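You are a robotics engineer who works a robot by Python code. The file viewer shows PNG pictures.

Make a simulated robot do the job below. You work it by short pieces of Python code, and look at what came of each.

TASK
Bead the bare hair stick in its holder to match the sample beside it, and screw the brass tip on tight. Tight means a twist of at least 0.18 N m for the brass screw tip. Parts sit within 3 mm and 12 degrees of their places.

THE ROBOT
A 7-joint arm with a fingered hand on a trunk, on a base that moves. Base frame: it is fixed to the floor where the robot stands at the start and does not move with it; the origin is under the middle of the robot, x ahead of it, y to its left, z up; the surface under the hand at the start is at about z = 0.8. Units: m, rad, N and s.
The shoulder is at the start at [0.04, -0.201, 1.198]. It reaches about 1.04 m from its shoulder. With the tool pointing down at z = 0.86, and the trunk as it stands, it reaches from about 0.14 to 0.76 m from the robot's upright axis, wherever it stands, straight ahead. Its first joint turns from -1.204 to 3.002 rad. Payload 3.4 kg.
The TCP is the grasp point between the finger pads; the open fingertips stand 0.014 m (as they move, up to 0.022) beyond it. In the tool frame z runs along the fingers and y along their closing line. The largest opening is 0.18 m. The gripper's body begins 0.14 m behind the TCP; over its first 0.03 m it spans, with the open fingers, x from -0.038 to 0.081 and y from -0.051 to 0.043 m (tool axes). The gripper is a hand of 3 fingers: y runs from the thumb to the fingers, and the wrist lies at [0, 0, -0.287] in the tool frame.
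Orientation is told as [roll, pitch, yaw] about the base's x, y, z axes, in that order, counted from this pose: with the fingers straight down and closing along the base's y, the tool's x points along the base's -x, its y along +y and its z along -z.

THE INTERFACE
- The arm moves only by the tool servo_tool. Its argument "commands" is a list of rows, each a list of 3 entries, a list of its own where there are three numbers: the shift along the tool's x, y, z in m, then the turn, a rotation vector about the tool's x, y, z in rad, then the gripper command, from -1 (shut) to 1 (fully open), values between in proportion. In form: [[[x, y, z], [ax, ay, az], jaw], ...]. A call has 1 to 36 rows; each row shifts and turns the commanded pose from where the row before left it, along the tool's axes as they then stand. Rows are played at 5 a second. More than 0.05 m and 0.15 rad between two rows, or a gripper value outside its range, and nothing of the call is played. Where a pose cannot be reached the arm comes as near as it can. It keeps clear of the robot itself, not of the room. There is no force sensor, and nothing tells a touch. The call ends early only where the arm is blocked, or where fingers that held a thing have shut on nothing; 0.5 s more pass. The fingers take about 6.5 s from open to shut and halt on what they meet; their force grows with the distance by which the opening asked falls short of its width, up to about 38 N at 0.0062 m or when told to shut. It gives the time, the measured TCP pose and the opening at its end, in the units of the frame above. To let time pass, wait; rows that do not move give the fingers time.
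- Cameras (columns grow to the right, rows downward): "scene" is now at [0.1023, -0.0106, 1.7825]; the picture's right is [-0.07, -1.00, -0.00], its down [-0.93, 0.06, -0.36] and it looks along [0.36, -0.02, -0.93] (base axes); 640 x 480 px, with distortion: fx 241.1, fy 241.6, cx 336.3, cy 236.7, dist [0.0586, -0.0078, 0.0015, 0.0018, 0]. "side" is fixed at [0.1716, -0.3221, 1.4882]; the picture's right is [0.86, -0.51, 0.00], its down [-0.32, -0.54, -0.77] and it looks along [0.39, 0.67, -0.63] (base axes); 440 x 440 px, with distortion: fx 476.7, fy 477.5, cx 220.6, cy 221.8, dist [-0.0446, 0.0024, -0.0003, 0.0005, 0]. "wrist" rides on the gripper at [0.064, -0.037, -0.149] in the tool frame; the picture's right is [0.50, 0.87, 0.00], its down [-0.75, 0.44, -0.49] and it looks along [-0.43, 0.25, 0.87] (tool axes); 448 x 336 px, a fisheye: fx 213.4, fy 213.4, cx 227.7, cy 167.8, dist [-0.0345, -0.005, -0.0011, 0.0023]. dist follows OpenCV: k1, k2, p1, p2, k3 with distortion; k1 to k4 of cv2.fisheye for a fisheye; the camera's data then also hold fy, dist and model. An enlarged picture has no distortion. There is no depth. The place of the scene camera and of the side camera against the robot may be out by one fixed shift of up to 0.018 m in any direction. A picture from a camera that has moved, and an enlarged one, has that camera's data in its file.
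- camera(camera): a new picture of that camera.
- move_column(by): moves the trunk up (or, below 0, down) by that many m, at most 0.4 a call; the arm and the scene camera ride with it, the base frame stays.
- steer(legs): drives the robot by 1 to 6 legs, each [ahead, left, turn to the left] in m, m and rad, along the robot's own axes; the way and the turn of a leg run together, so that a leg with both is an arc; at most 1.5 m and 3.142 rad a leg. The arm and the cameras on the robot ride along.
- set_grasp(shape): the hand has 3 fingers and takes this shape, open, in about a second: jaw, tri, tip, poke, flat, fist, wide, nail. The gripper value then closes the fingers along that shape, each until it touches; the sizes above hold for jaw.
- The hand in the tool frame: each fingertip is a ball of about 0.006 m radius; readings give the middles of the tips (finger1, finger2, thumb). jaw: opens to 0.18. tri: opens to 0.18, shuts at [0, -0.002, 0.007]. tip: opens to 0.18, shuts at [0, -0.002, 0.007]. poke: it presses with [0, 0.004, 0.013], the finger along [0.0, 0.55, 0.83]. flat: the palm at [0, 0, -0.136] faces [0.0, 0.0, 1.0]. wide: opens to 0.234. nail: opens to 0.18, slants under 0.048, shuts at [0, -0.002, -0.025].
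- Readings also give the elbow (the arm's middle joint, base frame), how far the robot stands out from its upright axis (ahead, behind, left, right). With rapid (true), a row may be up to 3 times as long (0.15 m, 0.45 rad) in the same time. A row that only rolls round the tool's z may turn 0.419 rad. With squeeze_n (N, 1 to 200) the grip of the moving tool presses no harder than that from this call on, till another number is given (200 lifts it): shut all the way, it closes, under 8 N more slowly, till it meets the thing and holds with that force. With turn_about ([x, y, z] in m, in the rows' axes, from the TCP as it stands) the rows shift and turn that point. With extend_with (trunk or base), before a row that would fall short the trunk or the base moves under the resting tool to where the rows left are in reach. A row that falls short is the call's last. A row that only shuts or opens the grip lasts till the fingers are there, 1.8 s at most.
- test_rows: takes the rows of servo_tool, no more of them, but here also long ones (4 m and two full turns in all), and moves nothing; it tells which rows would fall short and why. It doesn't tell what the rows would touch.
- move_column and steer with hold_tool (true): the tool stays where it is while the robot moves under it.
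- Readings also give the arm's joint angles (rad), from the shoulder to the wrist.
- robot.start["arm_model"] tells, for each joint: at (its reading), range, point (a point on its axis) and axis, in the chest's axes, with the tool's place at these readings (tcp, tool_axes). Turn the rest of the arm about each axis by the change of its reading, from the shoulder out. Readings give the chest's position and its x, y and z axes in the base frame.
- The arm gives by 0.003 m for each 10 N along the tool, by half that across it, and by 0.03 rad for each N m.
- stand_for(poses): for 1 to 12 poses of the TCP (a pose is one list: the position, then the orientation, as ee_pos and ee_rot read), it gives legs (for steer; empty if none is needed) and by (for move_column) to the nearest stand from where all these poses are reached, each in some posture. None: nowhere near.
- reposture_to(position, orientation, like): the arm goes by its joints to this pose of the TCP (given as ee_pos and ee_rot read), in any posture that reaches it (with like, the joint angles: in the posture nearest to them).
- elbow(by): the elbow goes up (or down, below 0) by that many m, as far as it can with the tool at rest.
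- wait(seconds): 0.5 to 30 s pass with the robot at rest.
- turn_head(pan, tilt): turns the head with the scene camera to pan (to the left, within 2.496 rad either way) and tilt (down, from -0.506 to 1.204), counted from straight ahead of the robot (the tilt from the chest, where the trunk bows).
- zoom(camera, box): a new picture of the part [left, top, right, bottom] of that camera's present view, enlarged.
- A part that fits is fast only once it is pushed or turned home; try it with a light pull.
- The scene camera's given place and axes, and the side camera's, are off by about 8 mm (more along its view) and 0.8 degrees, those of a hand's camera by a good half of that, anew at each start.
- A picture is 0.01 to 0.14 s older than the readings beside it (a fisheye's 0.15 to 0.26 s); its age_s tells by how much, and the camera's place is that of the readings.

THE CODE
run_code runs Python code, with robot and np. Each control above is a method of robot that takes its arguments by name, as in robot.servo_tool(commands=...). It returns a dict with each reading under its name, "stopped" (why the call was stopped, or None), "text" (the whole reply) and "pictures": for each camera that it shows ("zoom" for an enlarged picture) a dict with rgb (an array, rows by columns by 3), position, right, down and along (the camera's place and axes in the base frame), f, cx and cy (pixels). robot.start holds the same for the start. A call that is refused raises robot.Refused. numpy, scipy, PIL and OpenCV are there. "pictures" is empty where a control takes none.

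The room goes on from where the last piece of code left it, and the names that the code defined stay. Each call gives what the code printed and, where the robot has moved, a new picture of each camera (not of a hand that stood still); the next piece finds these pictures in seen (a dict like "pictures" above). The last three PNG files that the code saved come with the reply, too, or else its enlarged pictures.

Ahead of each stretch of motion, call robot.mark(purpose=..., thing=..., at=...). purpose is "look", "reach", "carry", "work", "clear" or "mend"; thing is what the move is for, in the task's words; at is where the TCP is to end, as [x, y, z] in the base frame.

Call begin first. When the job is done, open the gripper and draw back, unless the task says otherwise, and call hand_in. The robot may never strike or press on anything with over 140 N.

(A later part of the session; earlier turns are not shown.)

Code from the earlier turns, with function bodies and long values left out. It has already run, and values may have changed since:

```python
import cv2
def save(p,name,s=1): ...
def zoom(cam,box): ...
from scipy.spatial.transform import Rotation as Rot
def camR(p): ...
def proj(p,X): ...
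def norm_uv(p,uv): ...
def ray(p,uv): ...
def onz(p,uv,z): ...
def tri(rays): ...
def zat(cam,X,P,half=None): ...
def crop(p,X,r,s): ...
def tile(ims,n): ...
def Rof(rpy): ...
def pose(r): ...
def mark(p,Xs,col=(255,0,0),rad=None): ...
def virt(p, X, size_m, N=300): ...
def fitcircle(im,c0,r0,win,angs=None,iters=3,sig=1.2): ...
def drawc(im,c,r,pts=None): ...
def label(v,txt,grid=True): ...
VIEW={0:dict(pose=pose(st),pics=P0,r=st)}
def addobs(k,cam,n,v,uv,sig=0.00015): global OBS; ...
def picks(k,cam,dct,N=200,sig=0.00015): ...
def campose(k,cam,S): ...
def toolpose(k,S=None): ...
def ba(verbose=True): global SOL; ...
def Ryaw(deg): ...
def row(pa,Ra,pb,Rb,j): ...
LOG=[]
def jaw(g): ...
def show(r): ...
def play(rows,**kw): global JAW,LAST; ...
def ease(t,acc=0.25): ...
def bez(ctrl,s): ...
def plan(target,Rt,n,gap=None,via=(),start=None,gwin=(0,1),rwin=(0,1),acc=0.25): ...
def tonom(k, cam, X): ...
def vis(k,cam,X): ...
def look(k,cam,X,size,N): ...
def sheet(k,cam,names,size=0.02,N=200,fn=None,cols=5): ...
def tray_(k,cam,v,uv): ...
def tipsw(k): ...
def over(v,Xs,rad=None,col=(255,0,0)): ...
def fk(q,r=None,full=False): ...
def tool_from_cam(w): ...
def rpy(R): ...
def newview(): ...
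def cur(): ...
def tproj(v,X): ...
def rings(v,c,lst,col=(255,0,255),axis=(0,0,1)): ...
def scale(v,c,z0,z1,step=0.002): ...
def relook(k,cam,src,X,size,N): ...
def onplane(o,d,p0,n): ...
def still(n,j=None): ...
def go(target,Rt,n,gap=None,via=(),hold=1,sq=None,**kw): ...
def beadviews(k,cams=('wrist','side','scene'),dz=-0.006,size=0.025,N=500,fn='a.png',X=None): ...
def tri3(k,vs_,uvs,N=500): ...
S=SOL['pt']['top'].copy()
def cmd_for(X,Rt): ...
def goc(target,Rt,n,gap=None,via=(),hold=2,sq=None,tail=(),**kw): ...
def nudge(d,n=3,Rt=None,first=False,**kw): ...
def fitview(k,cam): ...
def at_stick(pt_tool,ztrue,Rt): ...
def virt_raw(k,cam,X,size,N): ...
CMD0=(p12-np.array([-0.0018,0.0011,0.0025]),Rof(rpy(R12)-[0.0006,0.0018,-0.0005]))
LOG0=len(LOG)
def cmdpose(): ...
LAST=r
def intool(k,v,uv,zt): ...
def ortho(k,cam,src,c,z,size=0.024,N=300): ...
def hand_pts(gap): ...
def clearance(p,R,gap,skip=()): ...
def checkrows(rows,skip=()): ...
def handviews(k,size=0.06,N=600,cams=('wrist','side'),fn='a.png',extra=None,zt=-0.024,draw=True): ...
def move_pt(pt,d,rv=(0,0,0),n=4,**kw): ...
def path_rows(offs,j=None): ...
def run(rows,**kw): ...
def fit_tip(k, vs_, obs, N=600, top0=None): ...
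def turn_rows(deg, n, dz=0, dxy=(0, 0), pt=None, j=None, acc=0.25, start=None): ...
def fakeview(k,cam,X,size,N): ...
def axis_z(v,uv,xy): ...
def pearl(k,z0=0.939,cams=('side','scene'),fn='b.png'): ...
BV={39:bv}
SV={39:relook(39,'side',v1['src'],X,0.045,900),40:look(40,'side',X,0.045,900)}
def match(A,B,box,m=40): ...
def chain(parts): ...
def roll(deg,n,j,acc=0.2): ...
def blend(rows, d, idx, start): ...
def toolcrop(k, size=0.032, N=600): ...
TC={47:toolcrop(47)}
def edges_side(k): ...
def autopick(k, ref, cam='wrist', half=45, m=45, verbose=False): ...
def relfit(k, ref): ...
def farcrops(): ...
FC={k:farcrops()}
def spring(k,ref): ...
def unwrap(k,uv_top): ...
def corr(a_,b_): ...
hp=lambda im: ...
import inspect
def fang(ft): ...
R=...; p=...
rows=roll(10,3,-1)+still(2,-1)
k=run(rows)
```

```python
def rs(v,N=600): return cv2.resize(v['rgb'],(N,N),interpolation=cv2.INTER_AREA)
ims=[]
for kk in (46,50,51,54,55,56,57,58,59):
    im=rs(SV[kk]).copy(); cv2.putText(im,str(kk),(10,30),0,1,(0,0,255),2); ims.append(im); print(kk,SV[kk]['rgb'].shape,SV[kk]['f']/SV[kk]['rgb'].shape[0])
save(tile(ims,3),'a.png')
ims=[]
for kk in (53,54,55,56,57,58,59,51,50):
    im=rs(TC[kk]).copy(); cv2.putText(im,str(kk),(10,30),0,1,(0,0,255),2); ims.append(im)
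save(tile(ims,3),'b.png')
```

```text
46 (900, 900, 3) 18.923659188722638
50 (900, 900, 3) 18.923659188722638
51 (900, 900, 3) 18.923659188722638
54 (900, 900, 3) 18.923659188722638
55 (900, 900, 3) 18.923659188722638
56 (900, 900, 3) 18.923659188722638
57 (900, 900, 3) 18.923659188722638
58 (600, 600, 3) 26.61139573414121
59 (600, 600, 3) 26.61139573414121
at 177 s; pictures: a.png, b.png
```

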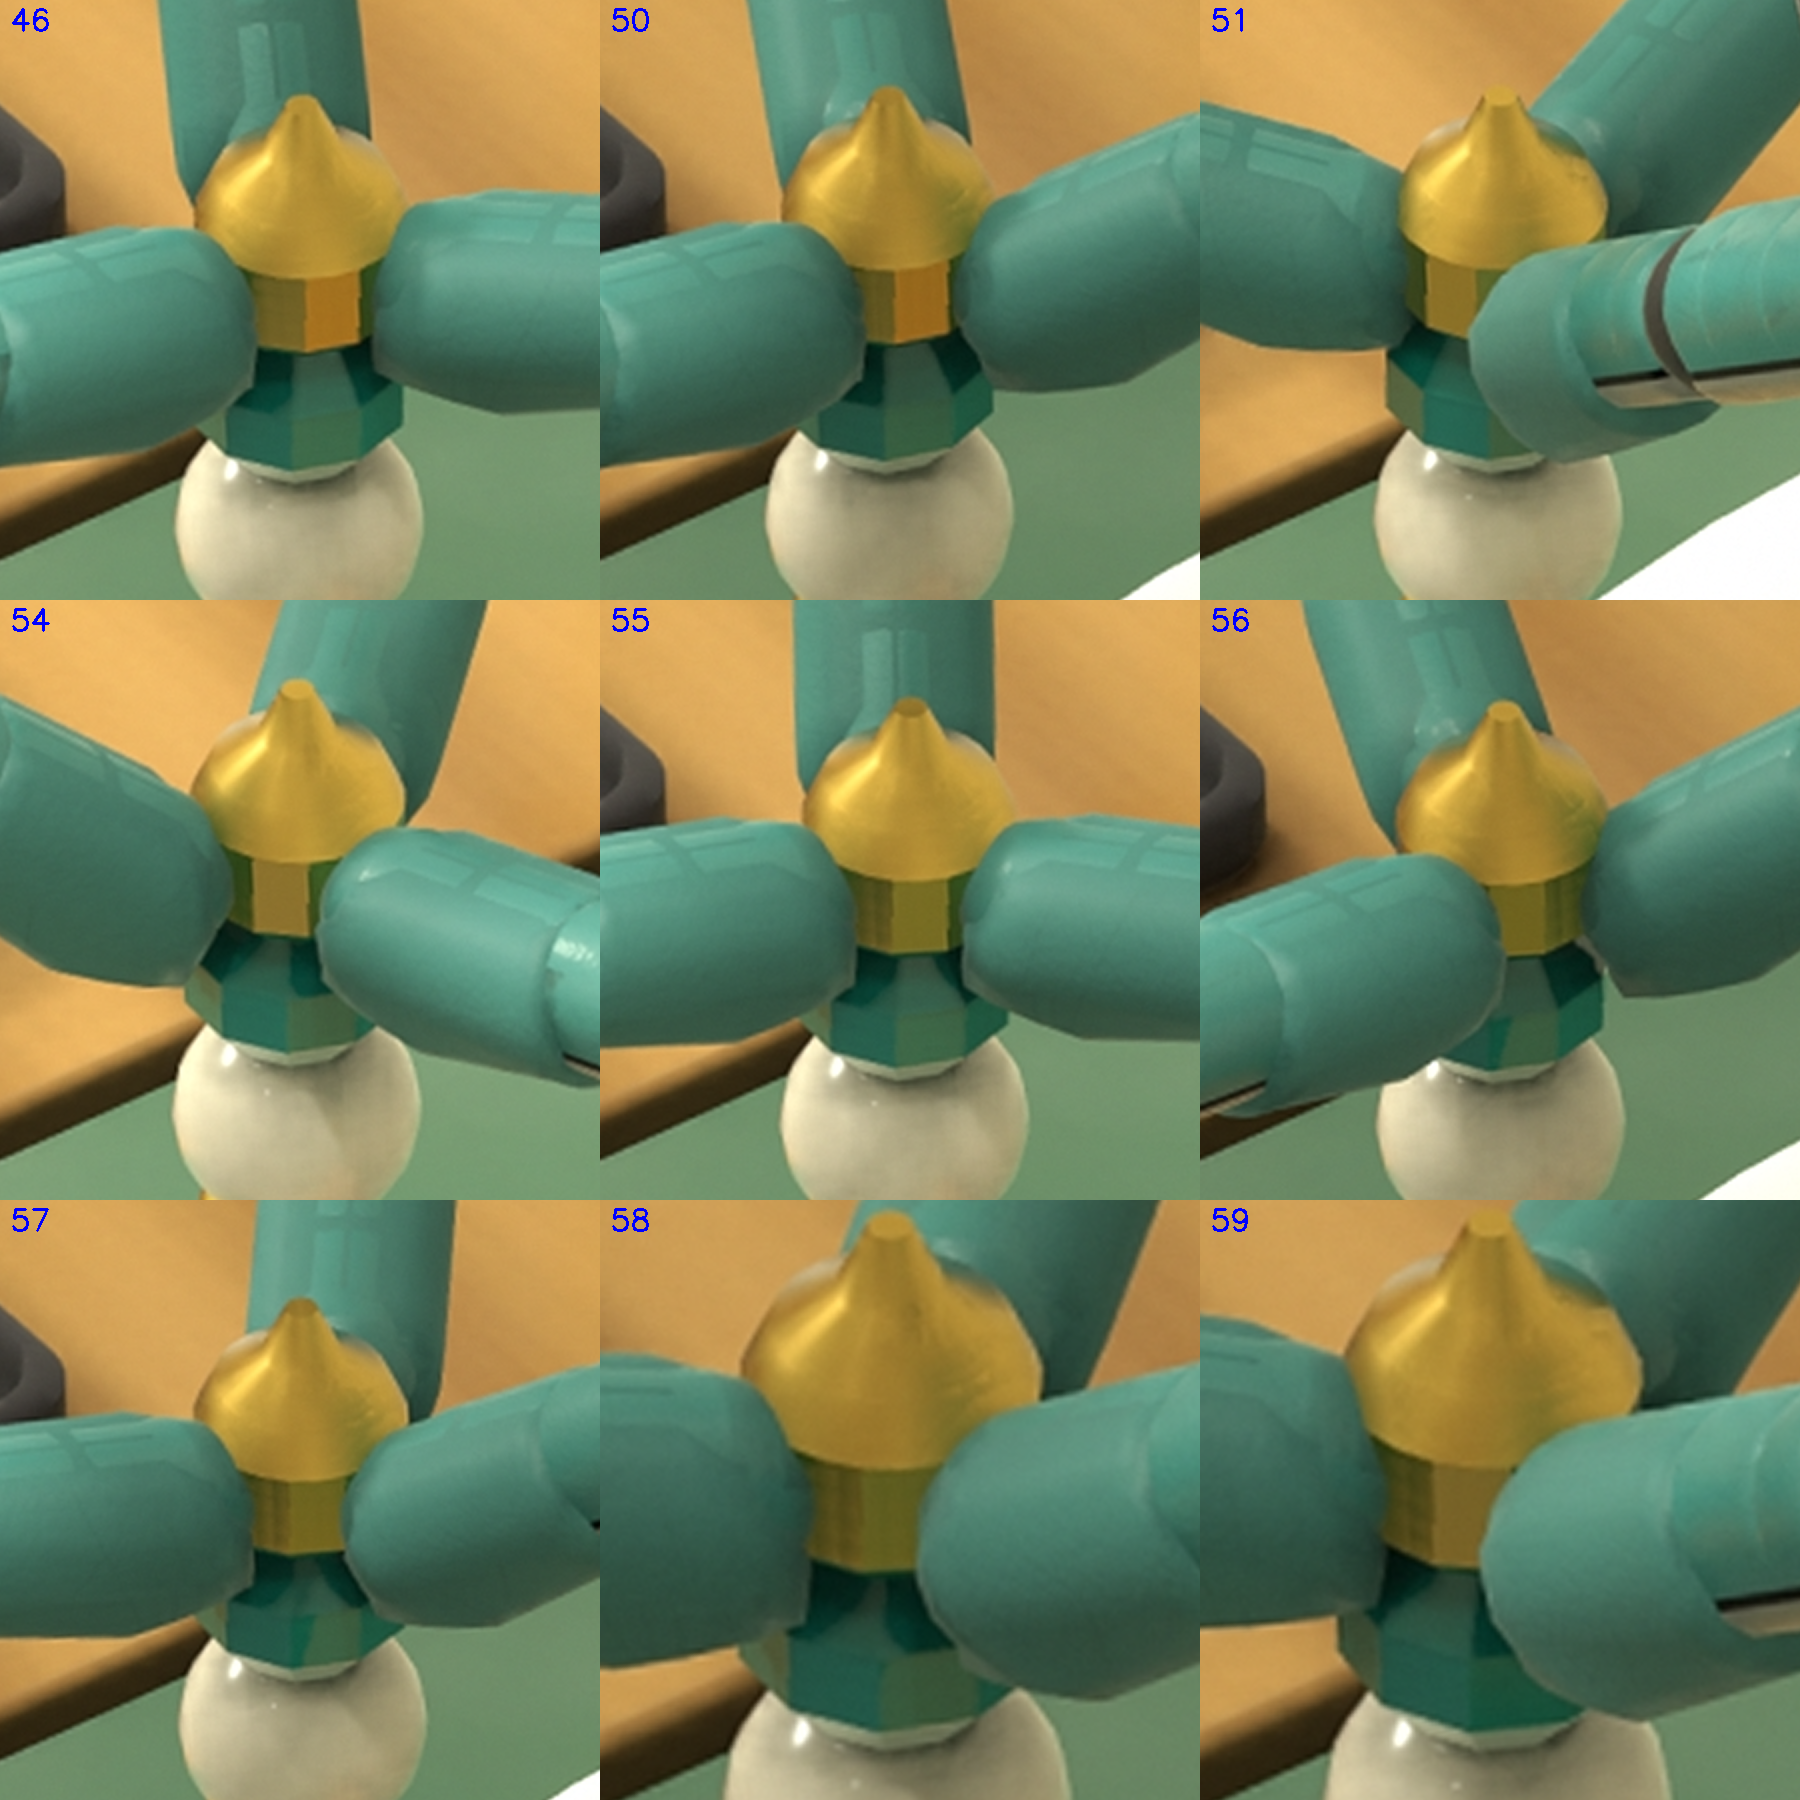

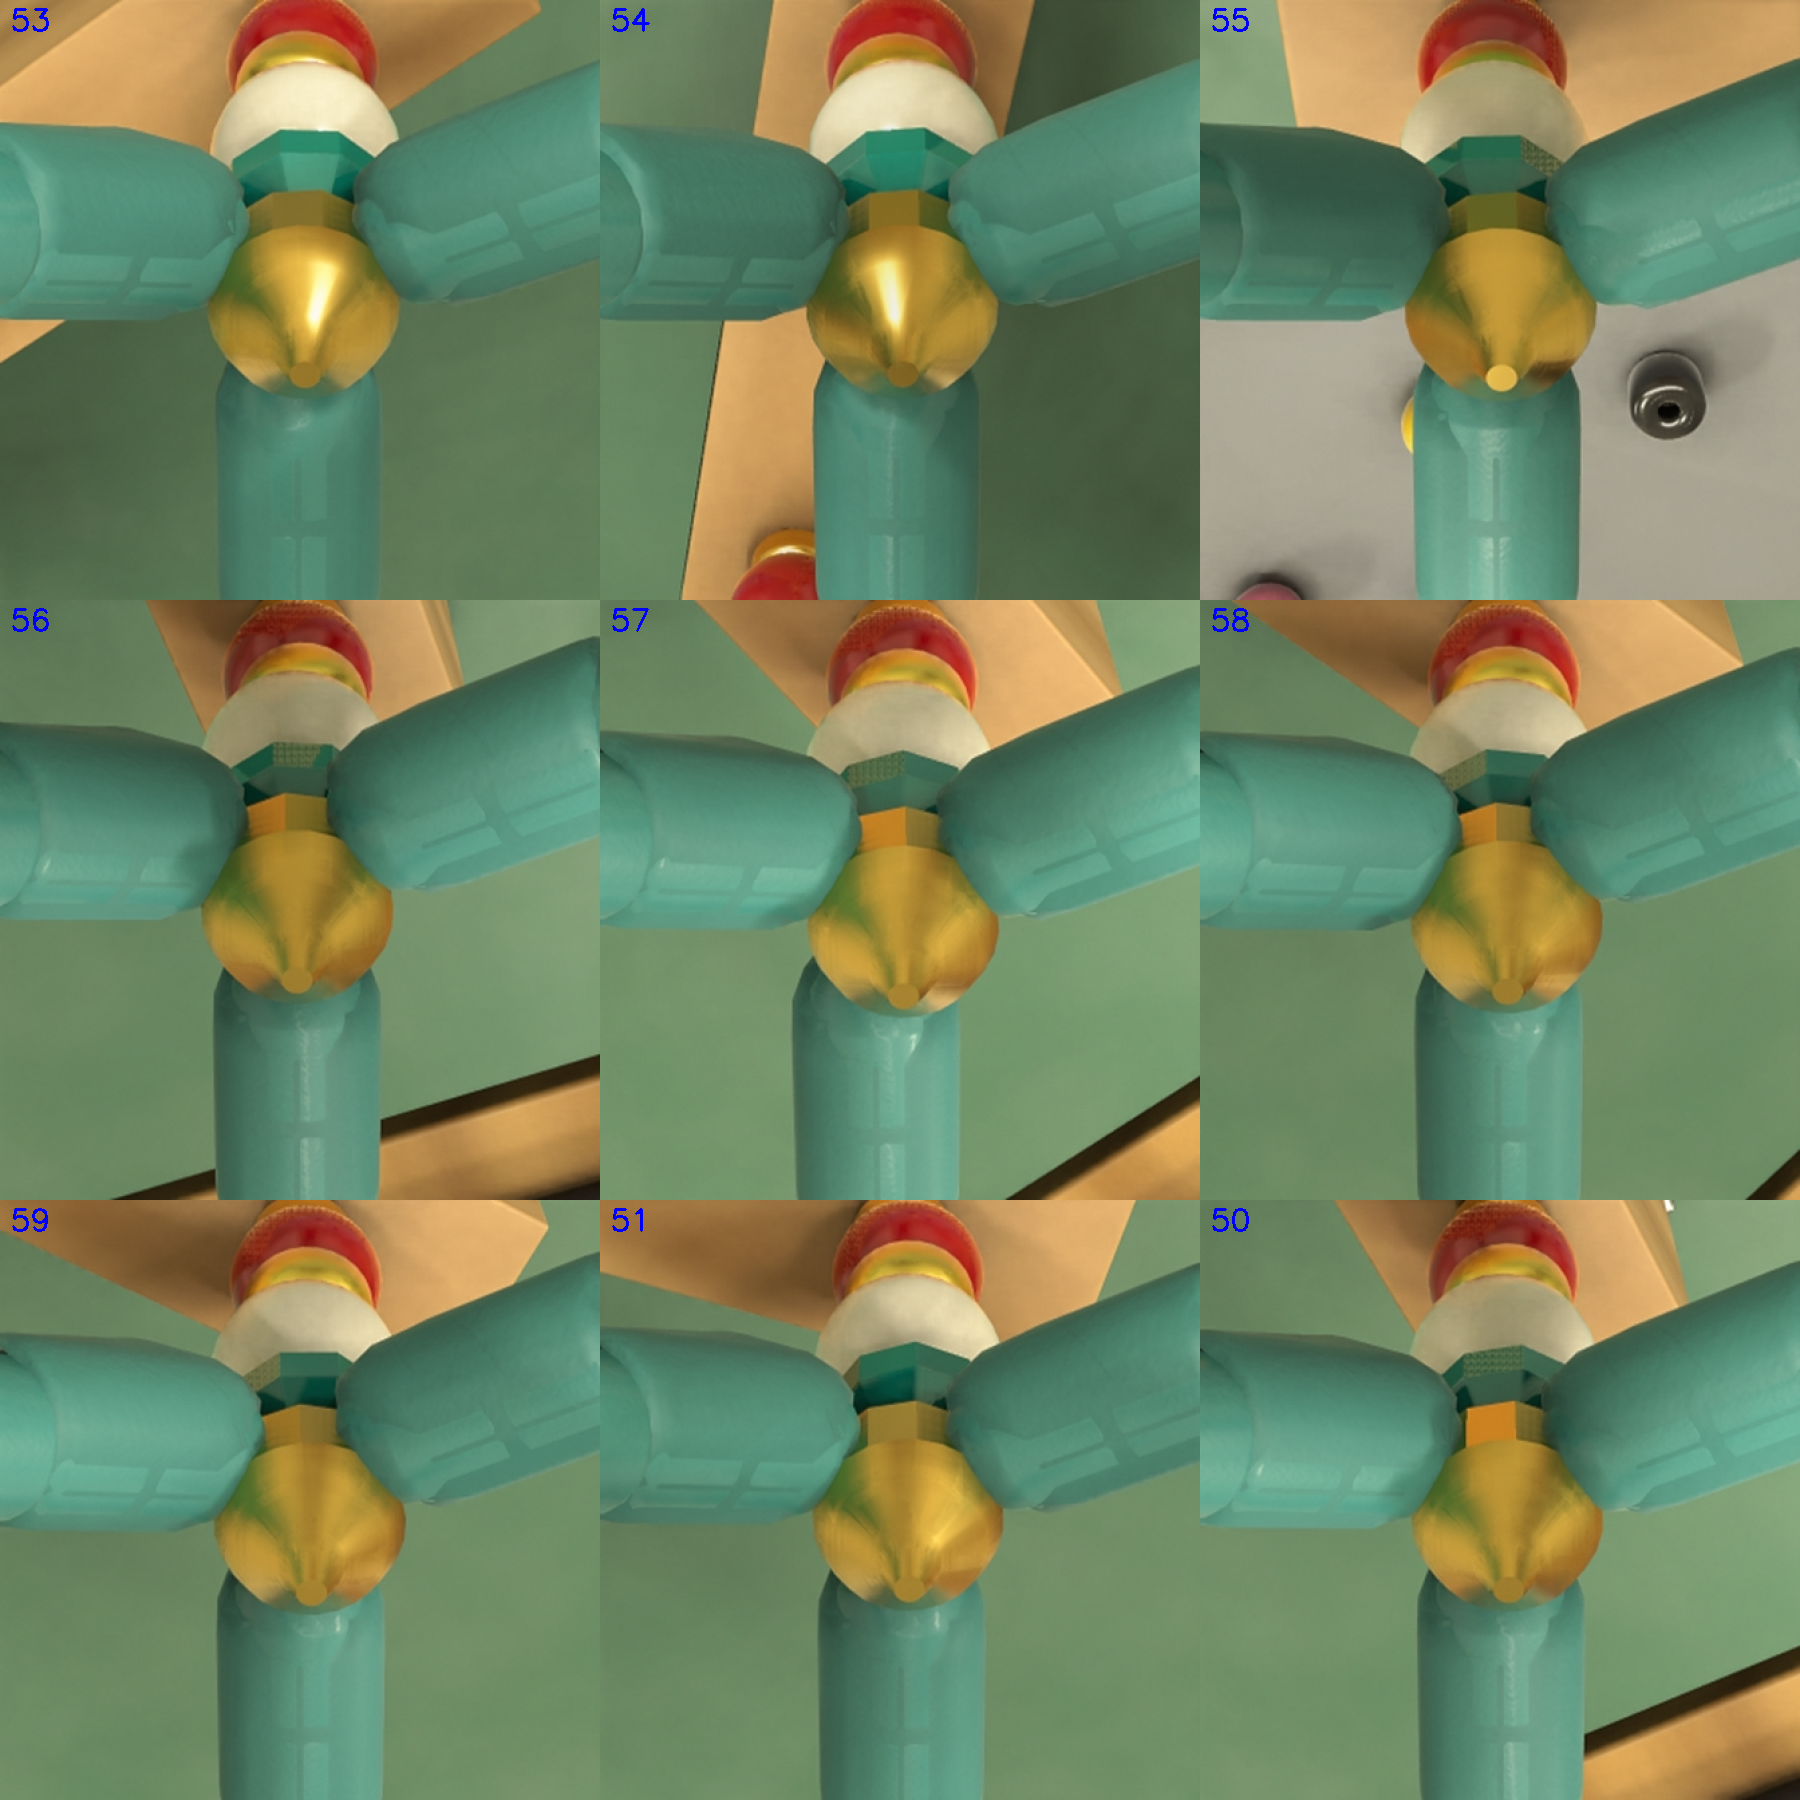

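View /workdir/runs/start0/a.png

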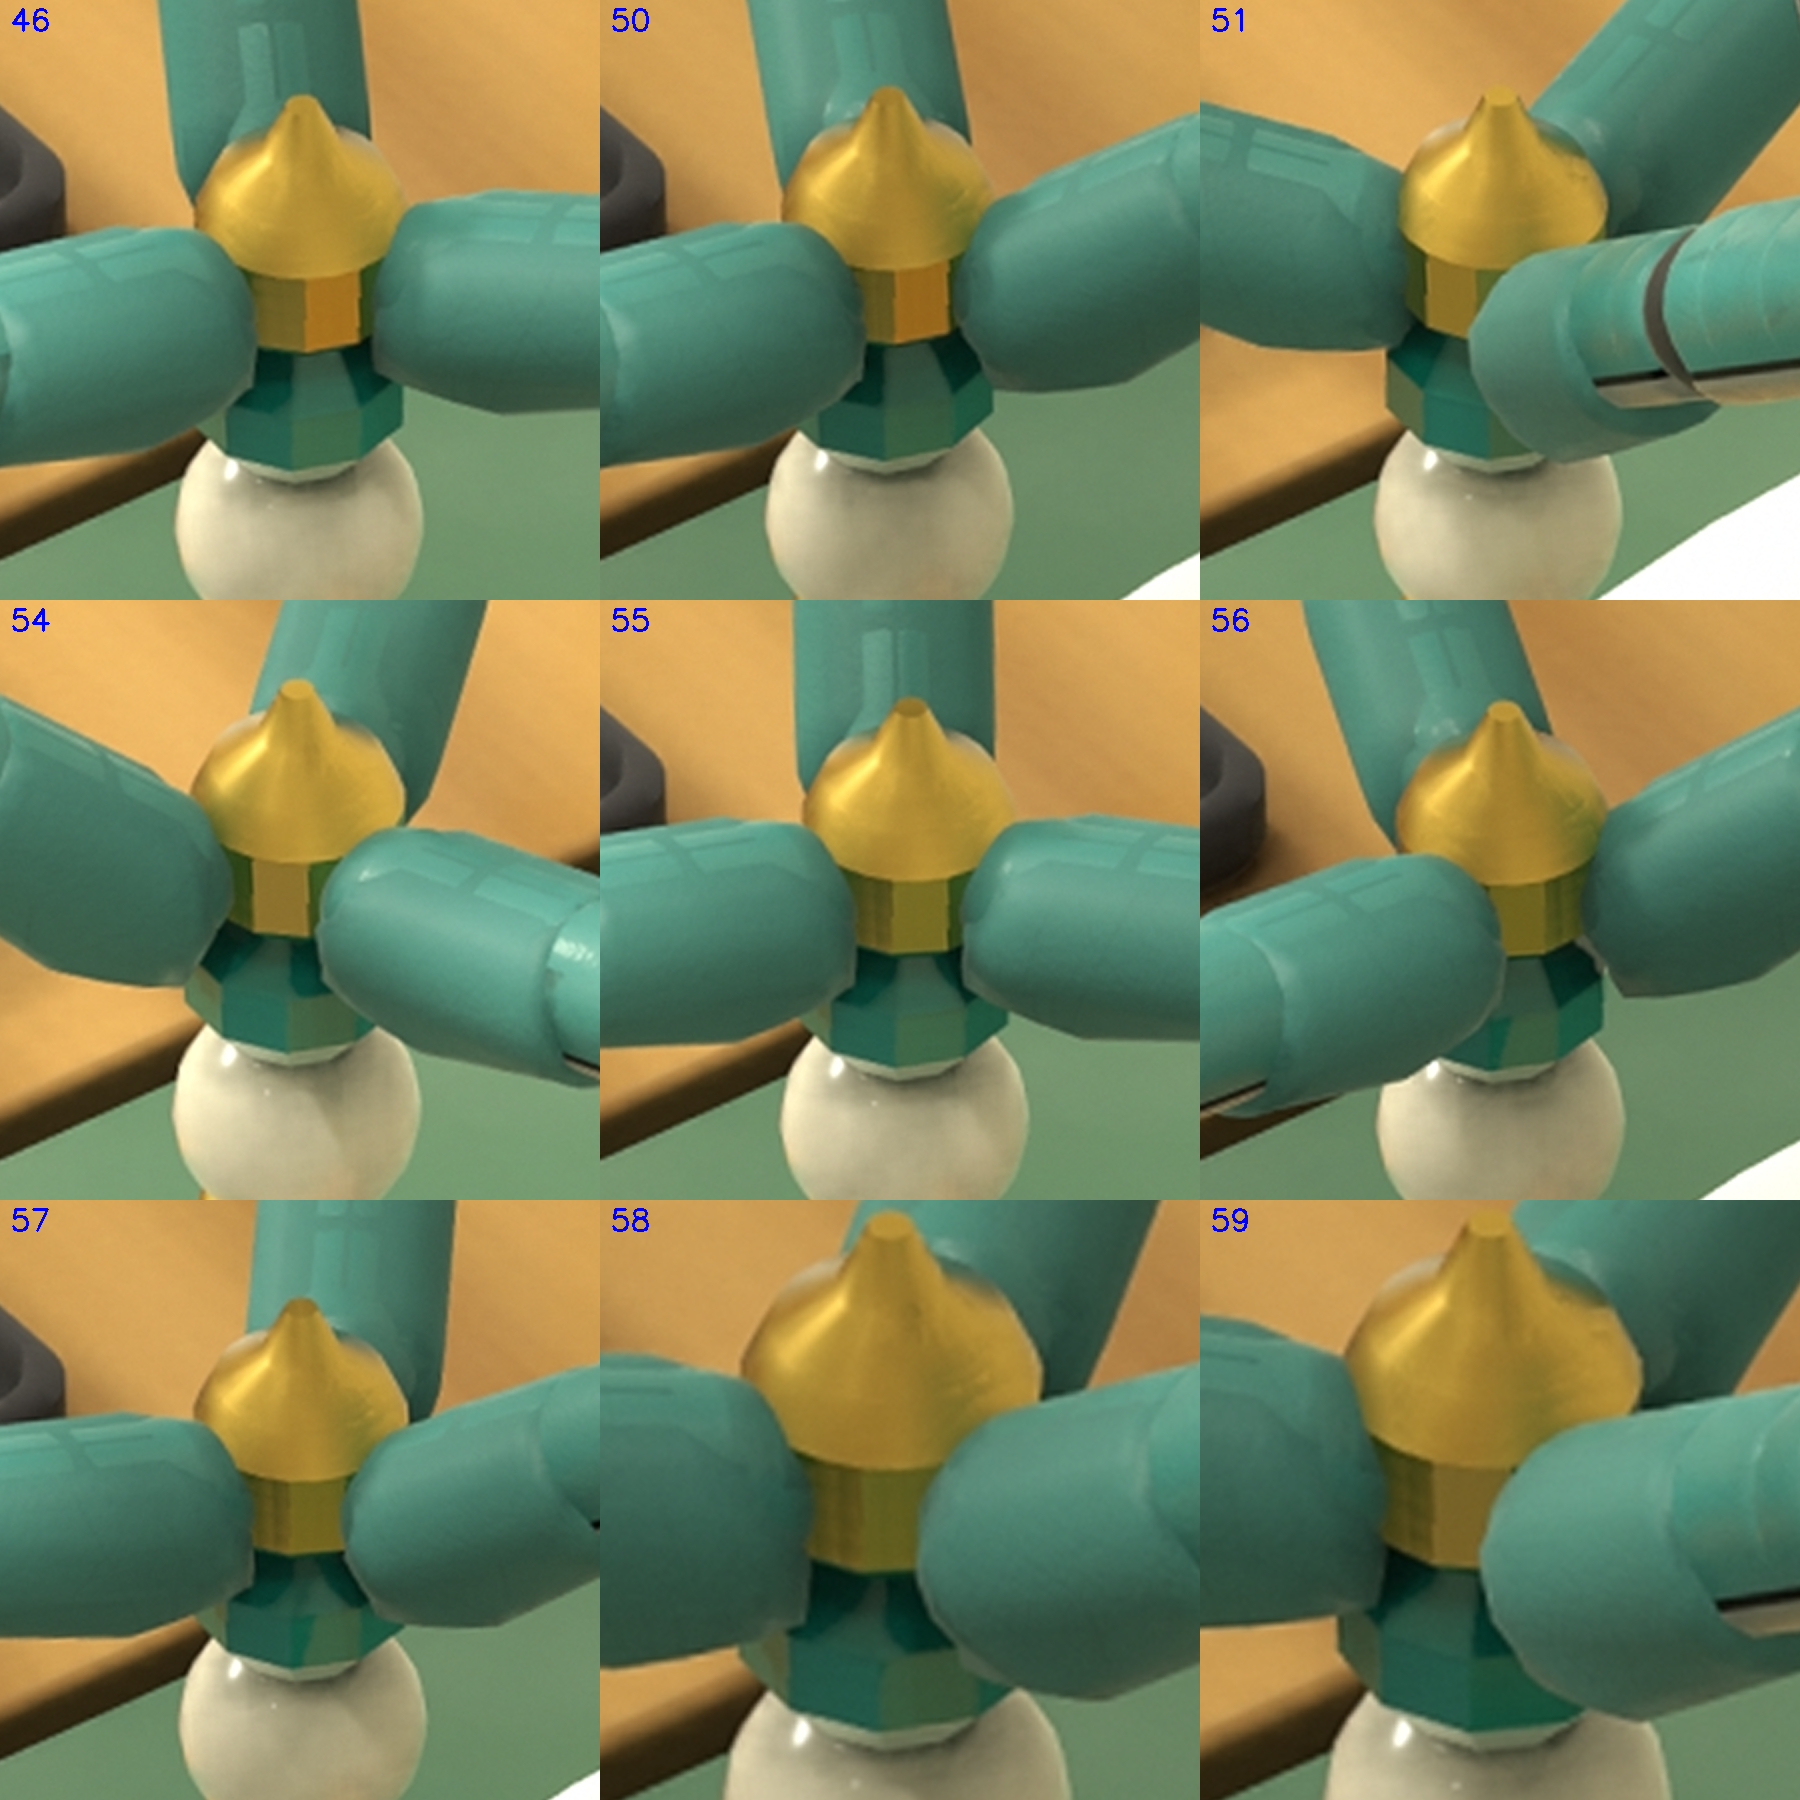

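View /workdir/runs/start0/b.png

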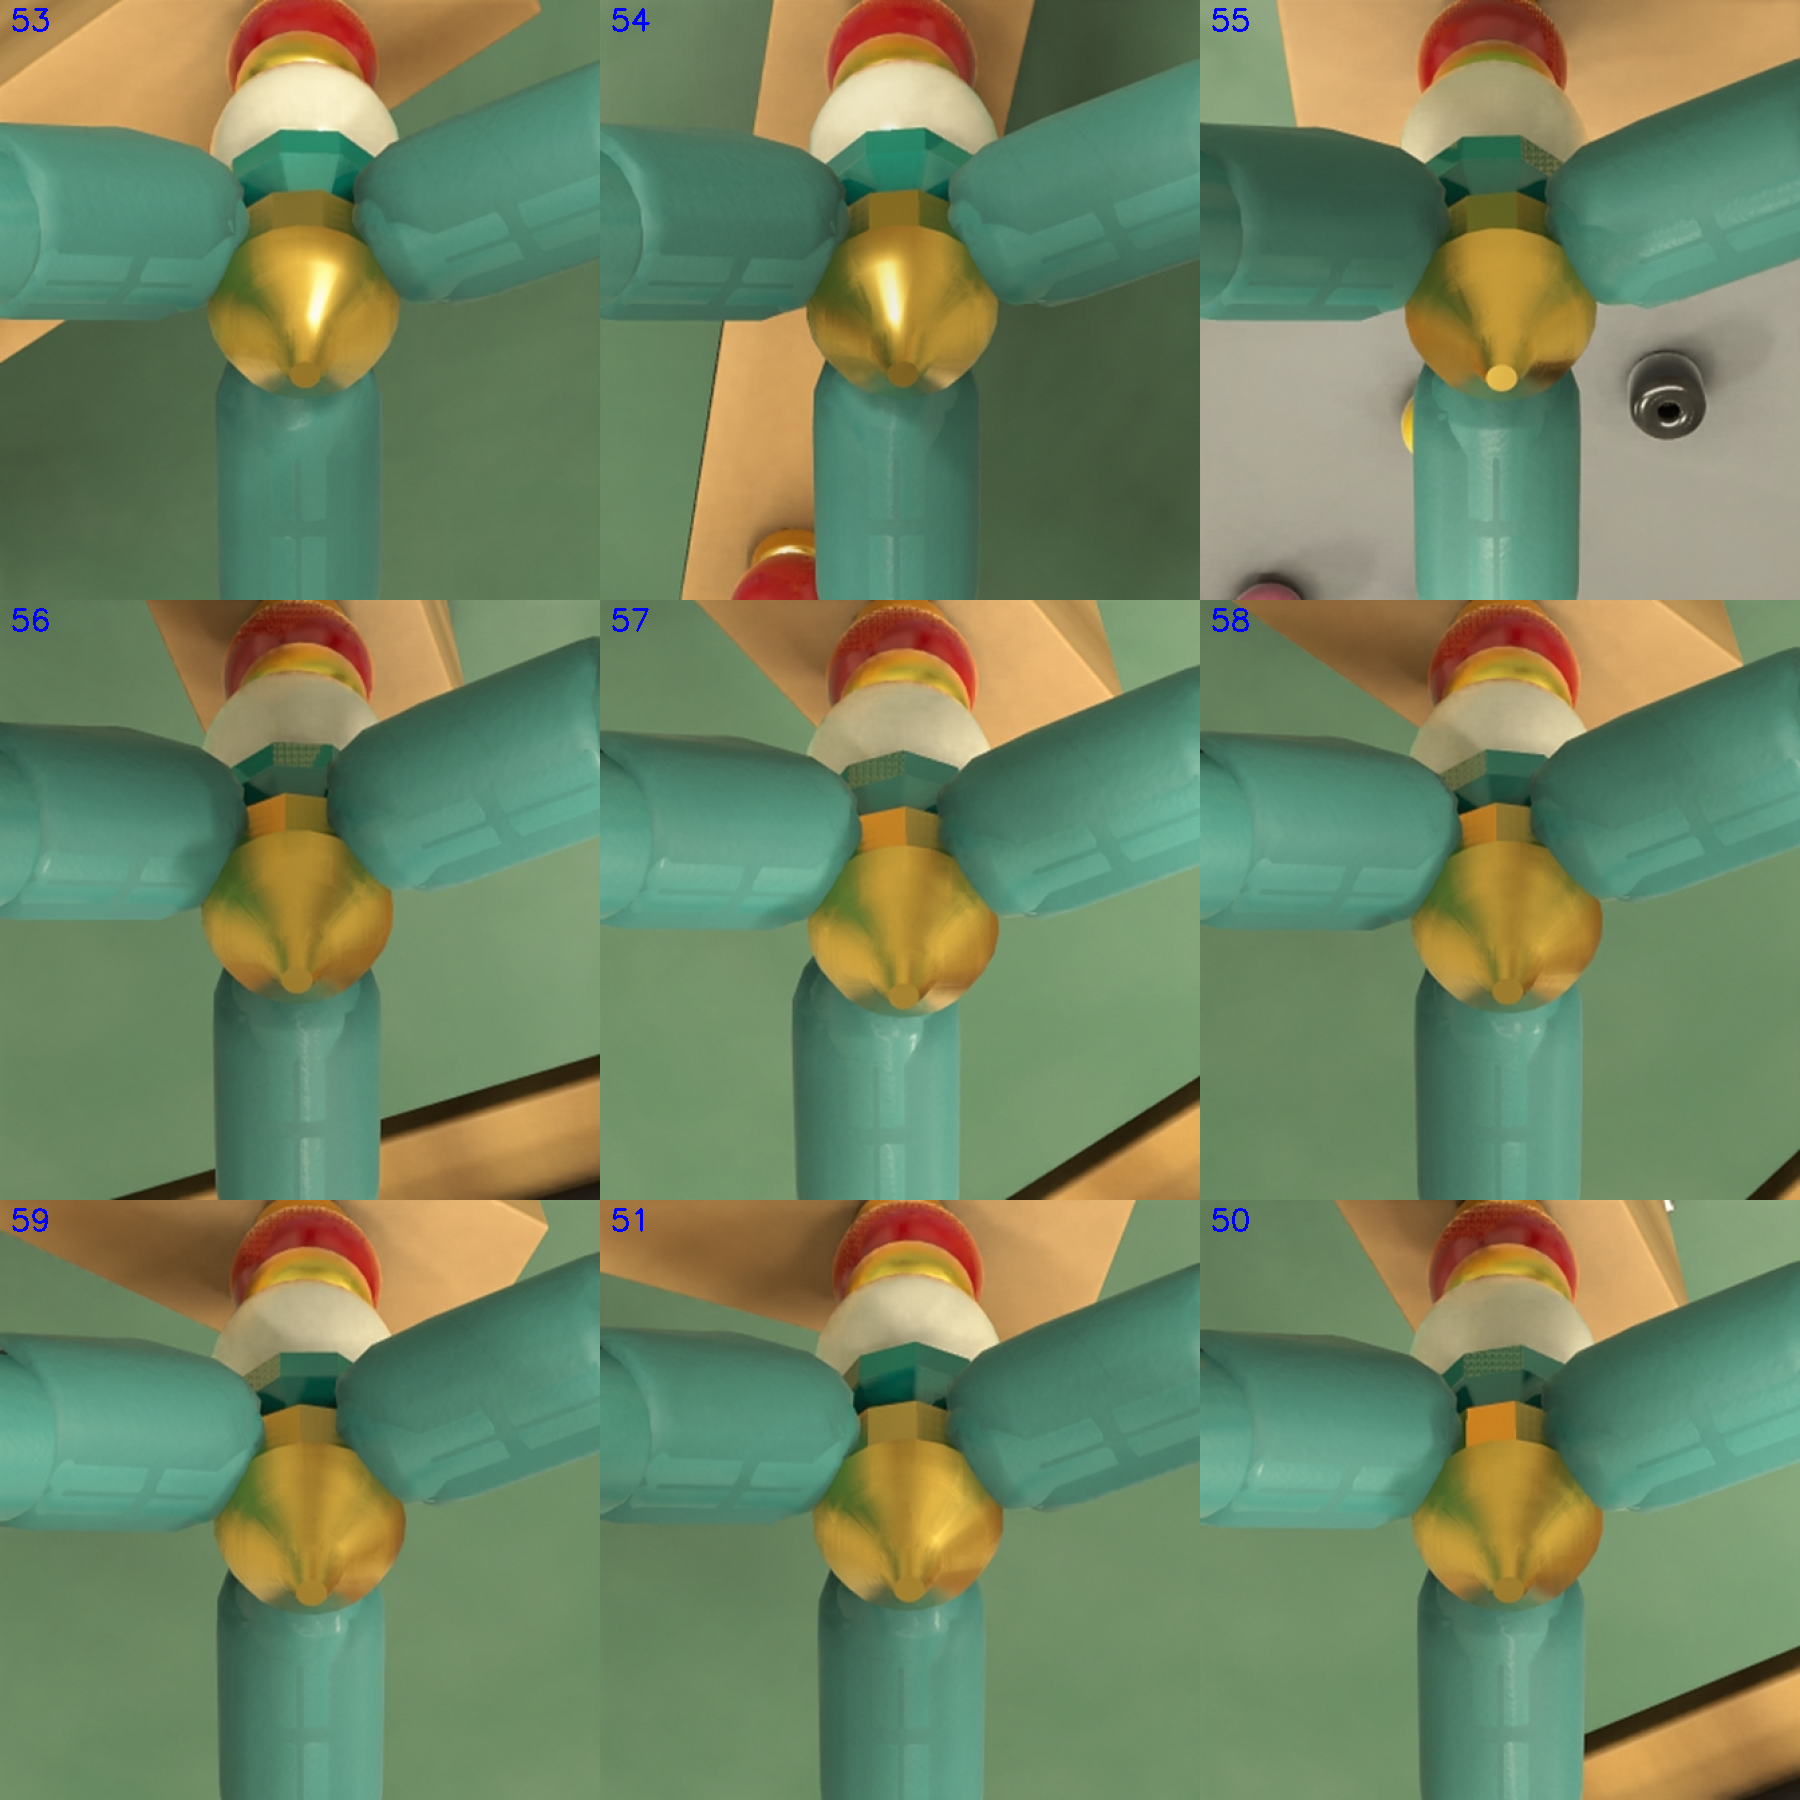

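```python
print(LOG0,len(LOG),CMD0[0])
for i,(rows,r) in enumerate(LOG):
    ft=np.array(r['fingertips']); a,rr=fang(ft)
    if i<42: print(i,r['time'],r.get('shape'),len(rows),'cmdgap',round((rows[-1][2]+1)*90,1) if rows else None,'gap',r['finger_gap'],'pos',r['ee_pos'],'yaw',r['ee_rot'][2],'ang',a.round(0),'r',rr.round(1),'z',(ft[:,2]*1000).round(1),'ctr',(ft.mean(0)*1000).round(1))
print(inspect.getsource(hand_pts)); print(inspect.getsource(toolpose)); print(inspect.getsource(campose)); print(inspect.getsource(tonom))
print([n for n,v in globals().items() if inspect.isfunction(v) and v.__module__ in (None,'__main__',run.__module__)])
```

```text
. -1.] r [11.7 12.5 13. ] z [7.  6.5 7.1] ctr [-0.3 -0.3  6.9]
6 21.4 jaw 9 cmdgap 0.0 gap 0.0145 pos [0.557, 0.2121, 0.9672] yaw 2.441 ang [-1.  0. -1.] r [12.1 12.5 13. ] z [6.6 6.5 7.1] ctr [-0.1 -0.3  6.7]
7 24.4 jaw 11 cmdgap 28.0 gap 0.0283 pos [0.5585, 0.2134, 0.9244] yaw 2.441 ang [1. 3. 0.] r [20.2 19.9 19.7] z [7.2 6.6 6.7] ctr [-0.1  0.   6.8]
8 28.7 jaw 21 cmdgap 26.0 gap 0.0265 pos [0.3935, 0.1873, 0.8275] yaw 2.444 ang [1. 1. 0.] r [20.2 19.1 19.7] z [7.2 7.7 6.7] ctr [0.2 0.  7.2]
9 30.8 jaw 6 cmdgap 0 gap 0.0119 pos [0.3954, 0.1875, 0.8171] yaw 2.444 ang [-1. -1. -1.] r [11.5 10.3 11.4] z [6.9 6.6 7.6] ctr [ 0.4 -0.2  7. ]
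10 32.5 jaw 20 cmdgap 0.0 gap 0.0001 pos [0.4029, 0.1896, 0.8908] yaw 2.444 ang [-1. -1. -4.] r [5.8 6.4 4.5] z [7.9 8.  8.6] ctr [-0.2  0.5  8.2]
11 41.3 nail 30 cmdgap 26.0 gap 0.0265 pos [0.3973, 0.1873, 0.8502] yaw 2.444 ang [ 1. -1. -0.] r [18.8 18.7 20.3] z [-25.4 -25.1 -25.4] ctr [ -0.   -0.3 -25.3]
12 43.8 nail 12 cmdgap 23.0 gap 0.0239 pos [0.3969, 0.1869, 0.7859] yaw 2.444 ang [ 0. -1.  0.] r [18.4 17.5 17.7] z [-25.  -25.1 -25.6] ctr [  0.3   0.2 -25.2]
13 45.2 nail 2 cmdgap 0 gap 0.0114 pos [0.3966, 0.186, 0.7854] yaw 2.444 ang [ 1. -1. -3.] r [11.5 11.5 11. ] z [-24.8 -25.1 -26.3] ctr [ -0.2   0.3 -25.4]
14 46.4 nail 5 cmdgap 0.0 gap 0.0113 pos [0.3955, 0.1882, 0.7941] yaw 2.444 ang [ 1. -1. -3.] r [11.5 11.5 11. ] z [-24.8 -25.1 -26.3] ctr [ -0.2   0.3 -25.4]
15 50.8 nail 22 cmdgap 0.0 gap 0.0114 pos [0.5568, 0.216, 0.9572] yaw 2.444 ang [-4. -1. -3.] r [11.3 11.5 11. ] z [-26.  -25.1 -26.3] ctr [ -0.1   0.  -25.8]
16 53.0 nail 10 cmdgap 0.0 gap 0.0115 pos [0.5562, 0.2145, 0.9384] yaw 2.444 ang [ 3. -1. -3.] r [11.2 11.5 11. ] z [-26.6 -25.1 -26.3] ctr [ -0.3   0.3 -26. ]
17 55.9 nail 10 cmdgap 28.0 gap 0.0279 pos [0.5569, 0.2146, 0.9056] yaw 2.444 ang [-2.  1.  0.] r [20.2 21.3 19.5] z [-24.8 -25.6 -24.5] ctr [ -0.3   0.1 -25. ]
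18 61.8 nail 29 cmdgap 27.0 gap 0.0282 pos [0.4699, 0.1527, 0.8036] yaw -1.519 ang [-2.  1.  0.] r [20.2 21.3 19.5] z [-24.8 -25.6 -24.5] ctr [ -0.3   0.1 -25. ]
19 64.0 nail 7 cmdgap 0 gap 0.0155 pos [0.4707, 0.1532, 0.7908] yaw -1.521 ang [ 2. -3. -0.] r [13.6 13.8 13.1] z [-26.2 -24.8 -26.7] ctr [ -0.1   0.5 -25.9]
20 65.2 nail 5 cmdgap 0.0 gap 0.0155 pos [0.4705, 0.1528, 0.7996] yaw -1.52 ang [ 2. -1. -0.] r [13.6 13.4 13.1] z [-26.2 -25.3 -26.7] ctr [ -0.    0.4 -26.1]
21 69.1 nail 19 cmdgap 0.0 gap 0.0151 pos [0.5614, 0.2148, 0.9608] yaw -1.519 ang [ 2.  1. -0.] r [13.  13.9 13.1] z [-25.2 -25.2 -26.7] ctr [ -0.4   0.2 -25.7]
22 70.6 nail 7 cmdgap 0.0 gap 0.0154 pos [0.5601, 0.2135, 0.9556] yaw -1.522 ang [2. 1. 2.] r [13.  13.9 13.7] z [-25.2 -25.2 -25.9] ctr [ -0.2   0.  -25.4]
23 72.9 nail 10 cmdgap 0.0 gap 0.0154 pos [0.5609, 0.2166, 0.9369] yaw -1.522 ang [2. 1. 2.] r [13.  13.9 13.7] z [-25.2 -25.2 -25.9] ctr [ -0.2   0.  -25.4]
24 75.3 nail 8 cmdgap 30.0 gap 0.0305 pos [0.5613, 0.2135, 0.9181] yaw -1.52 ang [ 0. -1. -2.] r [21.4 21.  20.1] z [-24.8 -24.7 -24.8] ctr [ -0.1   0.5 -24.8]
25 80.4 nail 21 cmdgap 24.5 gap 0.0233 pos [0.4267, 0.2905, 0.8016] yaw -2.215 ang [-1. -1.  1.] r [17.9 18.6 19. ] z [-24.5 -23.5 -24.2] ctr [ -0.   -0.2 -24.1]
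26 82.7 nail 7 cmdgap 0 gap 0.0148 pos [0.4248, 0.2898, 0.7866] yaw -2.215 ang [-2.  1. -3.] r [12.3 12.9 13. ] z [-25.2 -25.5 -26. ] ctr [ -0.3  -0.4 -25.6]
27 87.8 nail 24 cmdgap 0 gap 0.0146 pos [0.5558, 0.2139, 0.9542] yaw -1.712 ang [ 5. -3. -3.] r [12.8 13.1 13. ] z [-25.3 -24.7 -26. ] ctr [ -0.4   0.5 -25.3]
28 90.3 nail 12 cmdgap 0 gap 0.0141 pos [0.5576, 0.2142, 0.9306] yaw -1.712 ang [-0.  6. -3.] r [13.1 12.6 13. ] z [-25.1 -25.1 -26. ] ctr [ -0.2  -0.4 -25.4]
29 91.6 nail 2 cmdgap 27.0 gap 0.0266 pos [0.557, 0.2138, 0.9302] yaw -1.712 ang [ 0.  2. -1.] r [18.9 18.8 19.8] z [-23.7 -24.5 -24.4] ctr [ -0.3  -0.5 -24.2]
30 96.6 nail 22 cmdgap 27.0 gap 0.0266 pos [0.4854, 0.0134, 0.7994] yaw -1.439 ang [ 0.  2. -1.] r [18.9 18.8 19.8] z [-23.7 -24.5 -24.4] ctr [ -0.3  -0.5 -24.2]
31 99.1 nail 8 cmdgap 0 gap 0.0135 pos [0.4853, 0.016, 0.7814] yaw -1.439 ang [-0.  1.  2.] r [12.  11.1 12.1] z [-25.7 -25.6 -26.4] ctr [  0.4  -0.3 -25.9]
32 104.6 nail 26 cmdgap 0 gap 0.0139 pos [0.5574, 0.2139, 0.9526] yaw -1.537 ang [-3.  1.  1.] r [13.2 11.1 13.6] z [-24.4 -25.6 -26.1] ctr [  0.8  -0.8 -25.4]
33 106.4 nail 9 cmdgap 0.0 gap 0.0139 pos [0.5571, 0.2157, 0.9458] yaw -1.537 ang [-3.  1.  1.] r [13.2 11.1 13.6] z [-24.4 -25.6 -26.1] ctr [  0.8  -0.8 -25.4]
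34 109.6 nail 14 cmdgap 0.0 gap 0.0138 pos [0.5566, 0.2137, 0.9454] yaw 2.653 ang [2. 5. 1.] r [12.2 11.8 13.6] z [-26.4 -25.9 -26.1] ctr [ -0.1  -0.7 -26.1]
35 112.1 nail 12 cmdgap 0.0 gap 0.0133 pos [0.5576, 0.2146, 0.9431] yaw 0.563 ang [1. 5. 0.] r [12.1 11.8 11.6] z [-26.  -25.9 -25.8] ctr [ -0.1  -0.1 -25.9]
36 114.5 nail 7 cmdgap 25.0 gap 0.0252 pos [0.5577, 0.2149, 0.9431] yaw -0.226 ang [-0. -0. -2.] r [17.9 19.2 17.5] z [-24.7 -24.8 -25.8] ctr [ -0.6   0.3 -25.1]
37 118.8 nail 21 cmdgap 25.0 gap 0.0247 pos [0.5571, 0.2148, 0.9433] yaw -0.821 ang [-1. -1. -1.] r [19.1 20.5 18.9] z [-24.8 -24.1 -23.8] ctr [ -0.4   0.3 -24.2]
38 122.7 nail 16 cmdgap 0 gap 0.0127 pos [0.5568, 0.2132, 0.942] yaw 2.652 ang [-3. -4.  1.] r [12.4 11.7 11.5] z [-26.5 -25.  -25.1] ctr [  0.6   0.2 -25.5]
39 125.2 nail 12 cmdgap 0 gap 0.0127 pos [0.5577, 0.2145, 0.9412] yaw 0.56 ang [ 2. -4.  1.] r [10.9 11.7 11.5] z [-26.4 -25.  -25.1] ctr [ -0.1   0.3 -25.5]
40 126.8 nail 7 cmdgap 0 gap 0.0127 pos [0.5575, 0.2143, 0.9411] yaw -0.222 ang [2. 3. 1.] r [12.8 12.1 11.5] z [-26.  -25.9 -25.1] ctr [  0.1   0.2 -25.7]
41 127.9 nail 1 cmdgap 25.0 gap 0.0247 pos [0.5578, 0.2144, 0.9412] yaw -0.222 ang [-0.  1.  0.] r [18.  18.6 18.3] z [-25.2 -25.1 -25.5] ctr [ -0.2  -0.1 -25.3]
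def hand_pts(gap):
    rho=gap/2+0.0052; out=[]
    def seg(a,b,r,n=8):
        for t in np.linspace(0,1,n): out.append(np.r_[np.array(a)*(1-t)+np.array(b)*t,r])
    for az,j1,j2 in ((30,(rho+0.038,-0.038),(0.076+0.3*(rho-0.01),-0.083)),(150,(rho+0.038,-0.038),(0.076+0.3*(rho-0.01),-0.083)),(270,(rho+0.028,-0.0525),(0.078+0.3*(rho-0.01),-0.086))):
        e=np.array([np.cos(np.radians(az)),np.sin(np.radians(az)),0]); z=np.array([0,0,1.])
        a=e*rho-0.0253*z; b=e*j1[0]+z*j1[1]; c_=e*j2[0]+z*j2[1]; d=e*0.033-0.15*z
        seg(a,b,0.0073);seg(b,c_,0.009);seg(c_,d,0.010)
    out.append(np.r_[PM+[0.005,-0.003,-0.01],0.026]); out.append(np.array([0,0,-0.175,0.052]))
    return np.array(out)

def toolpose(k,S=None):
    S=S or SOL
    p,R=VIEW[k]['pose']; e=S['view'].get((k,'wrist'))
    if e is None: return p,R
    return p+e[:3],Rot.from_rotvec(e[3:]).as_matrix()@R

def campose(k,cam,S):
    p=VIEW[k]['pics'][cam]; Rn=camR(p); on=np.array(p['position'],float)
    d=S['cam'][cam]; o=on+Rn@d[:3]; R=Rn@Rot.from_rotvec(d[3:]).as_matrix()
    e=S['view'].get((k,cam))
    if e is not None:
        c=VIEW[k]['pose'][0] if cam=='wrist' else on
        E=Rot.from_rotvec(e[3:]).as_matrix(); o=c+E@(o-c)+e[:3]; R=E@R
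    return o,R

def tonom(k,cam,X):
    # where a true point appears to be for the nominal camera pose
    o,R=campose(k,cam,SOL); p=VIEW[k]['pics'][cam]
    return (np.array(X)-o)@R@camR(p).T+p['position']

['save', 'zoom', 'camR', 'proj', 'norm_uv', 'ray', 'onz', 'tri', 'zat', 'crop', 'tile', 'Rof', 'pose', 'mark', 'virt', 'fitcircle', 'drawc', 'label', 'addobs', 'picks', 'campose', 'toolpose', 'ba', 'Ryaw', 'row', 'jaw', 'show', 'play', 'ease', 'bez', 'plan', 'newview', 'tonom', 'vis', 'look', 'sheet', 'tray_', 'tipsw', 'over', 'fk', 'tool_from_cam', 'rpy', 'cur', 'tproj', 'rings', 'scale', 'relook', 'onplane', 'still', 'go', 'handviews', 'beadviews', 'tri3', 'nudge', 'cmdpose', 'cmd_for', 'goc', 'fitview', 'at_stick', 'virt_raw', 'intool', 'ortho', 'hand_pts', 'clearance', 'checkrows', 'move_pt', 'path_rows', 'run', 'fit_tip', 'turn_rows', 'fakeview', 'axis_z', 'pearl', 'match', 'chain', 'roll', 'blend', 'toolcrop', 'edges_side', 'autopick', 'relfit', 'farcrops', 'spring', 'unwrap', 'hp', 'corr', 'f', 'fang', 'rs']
at 177 s; pictures: none, as the robot has not moved
```

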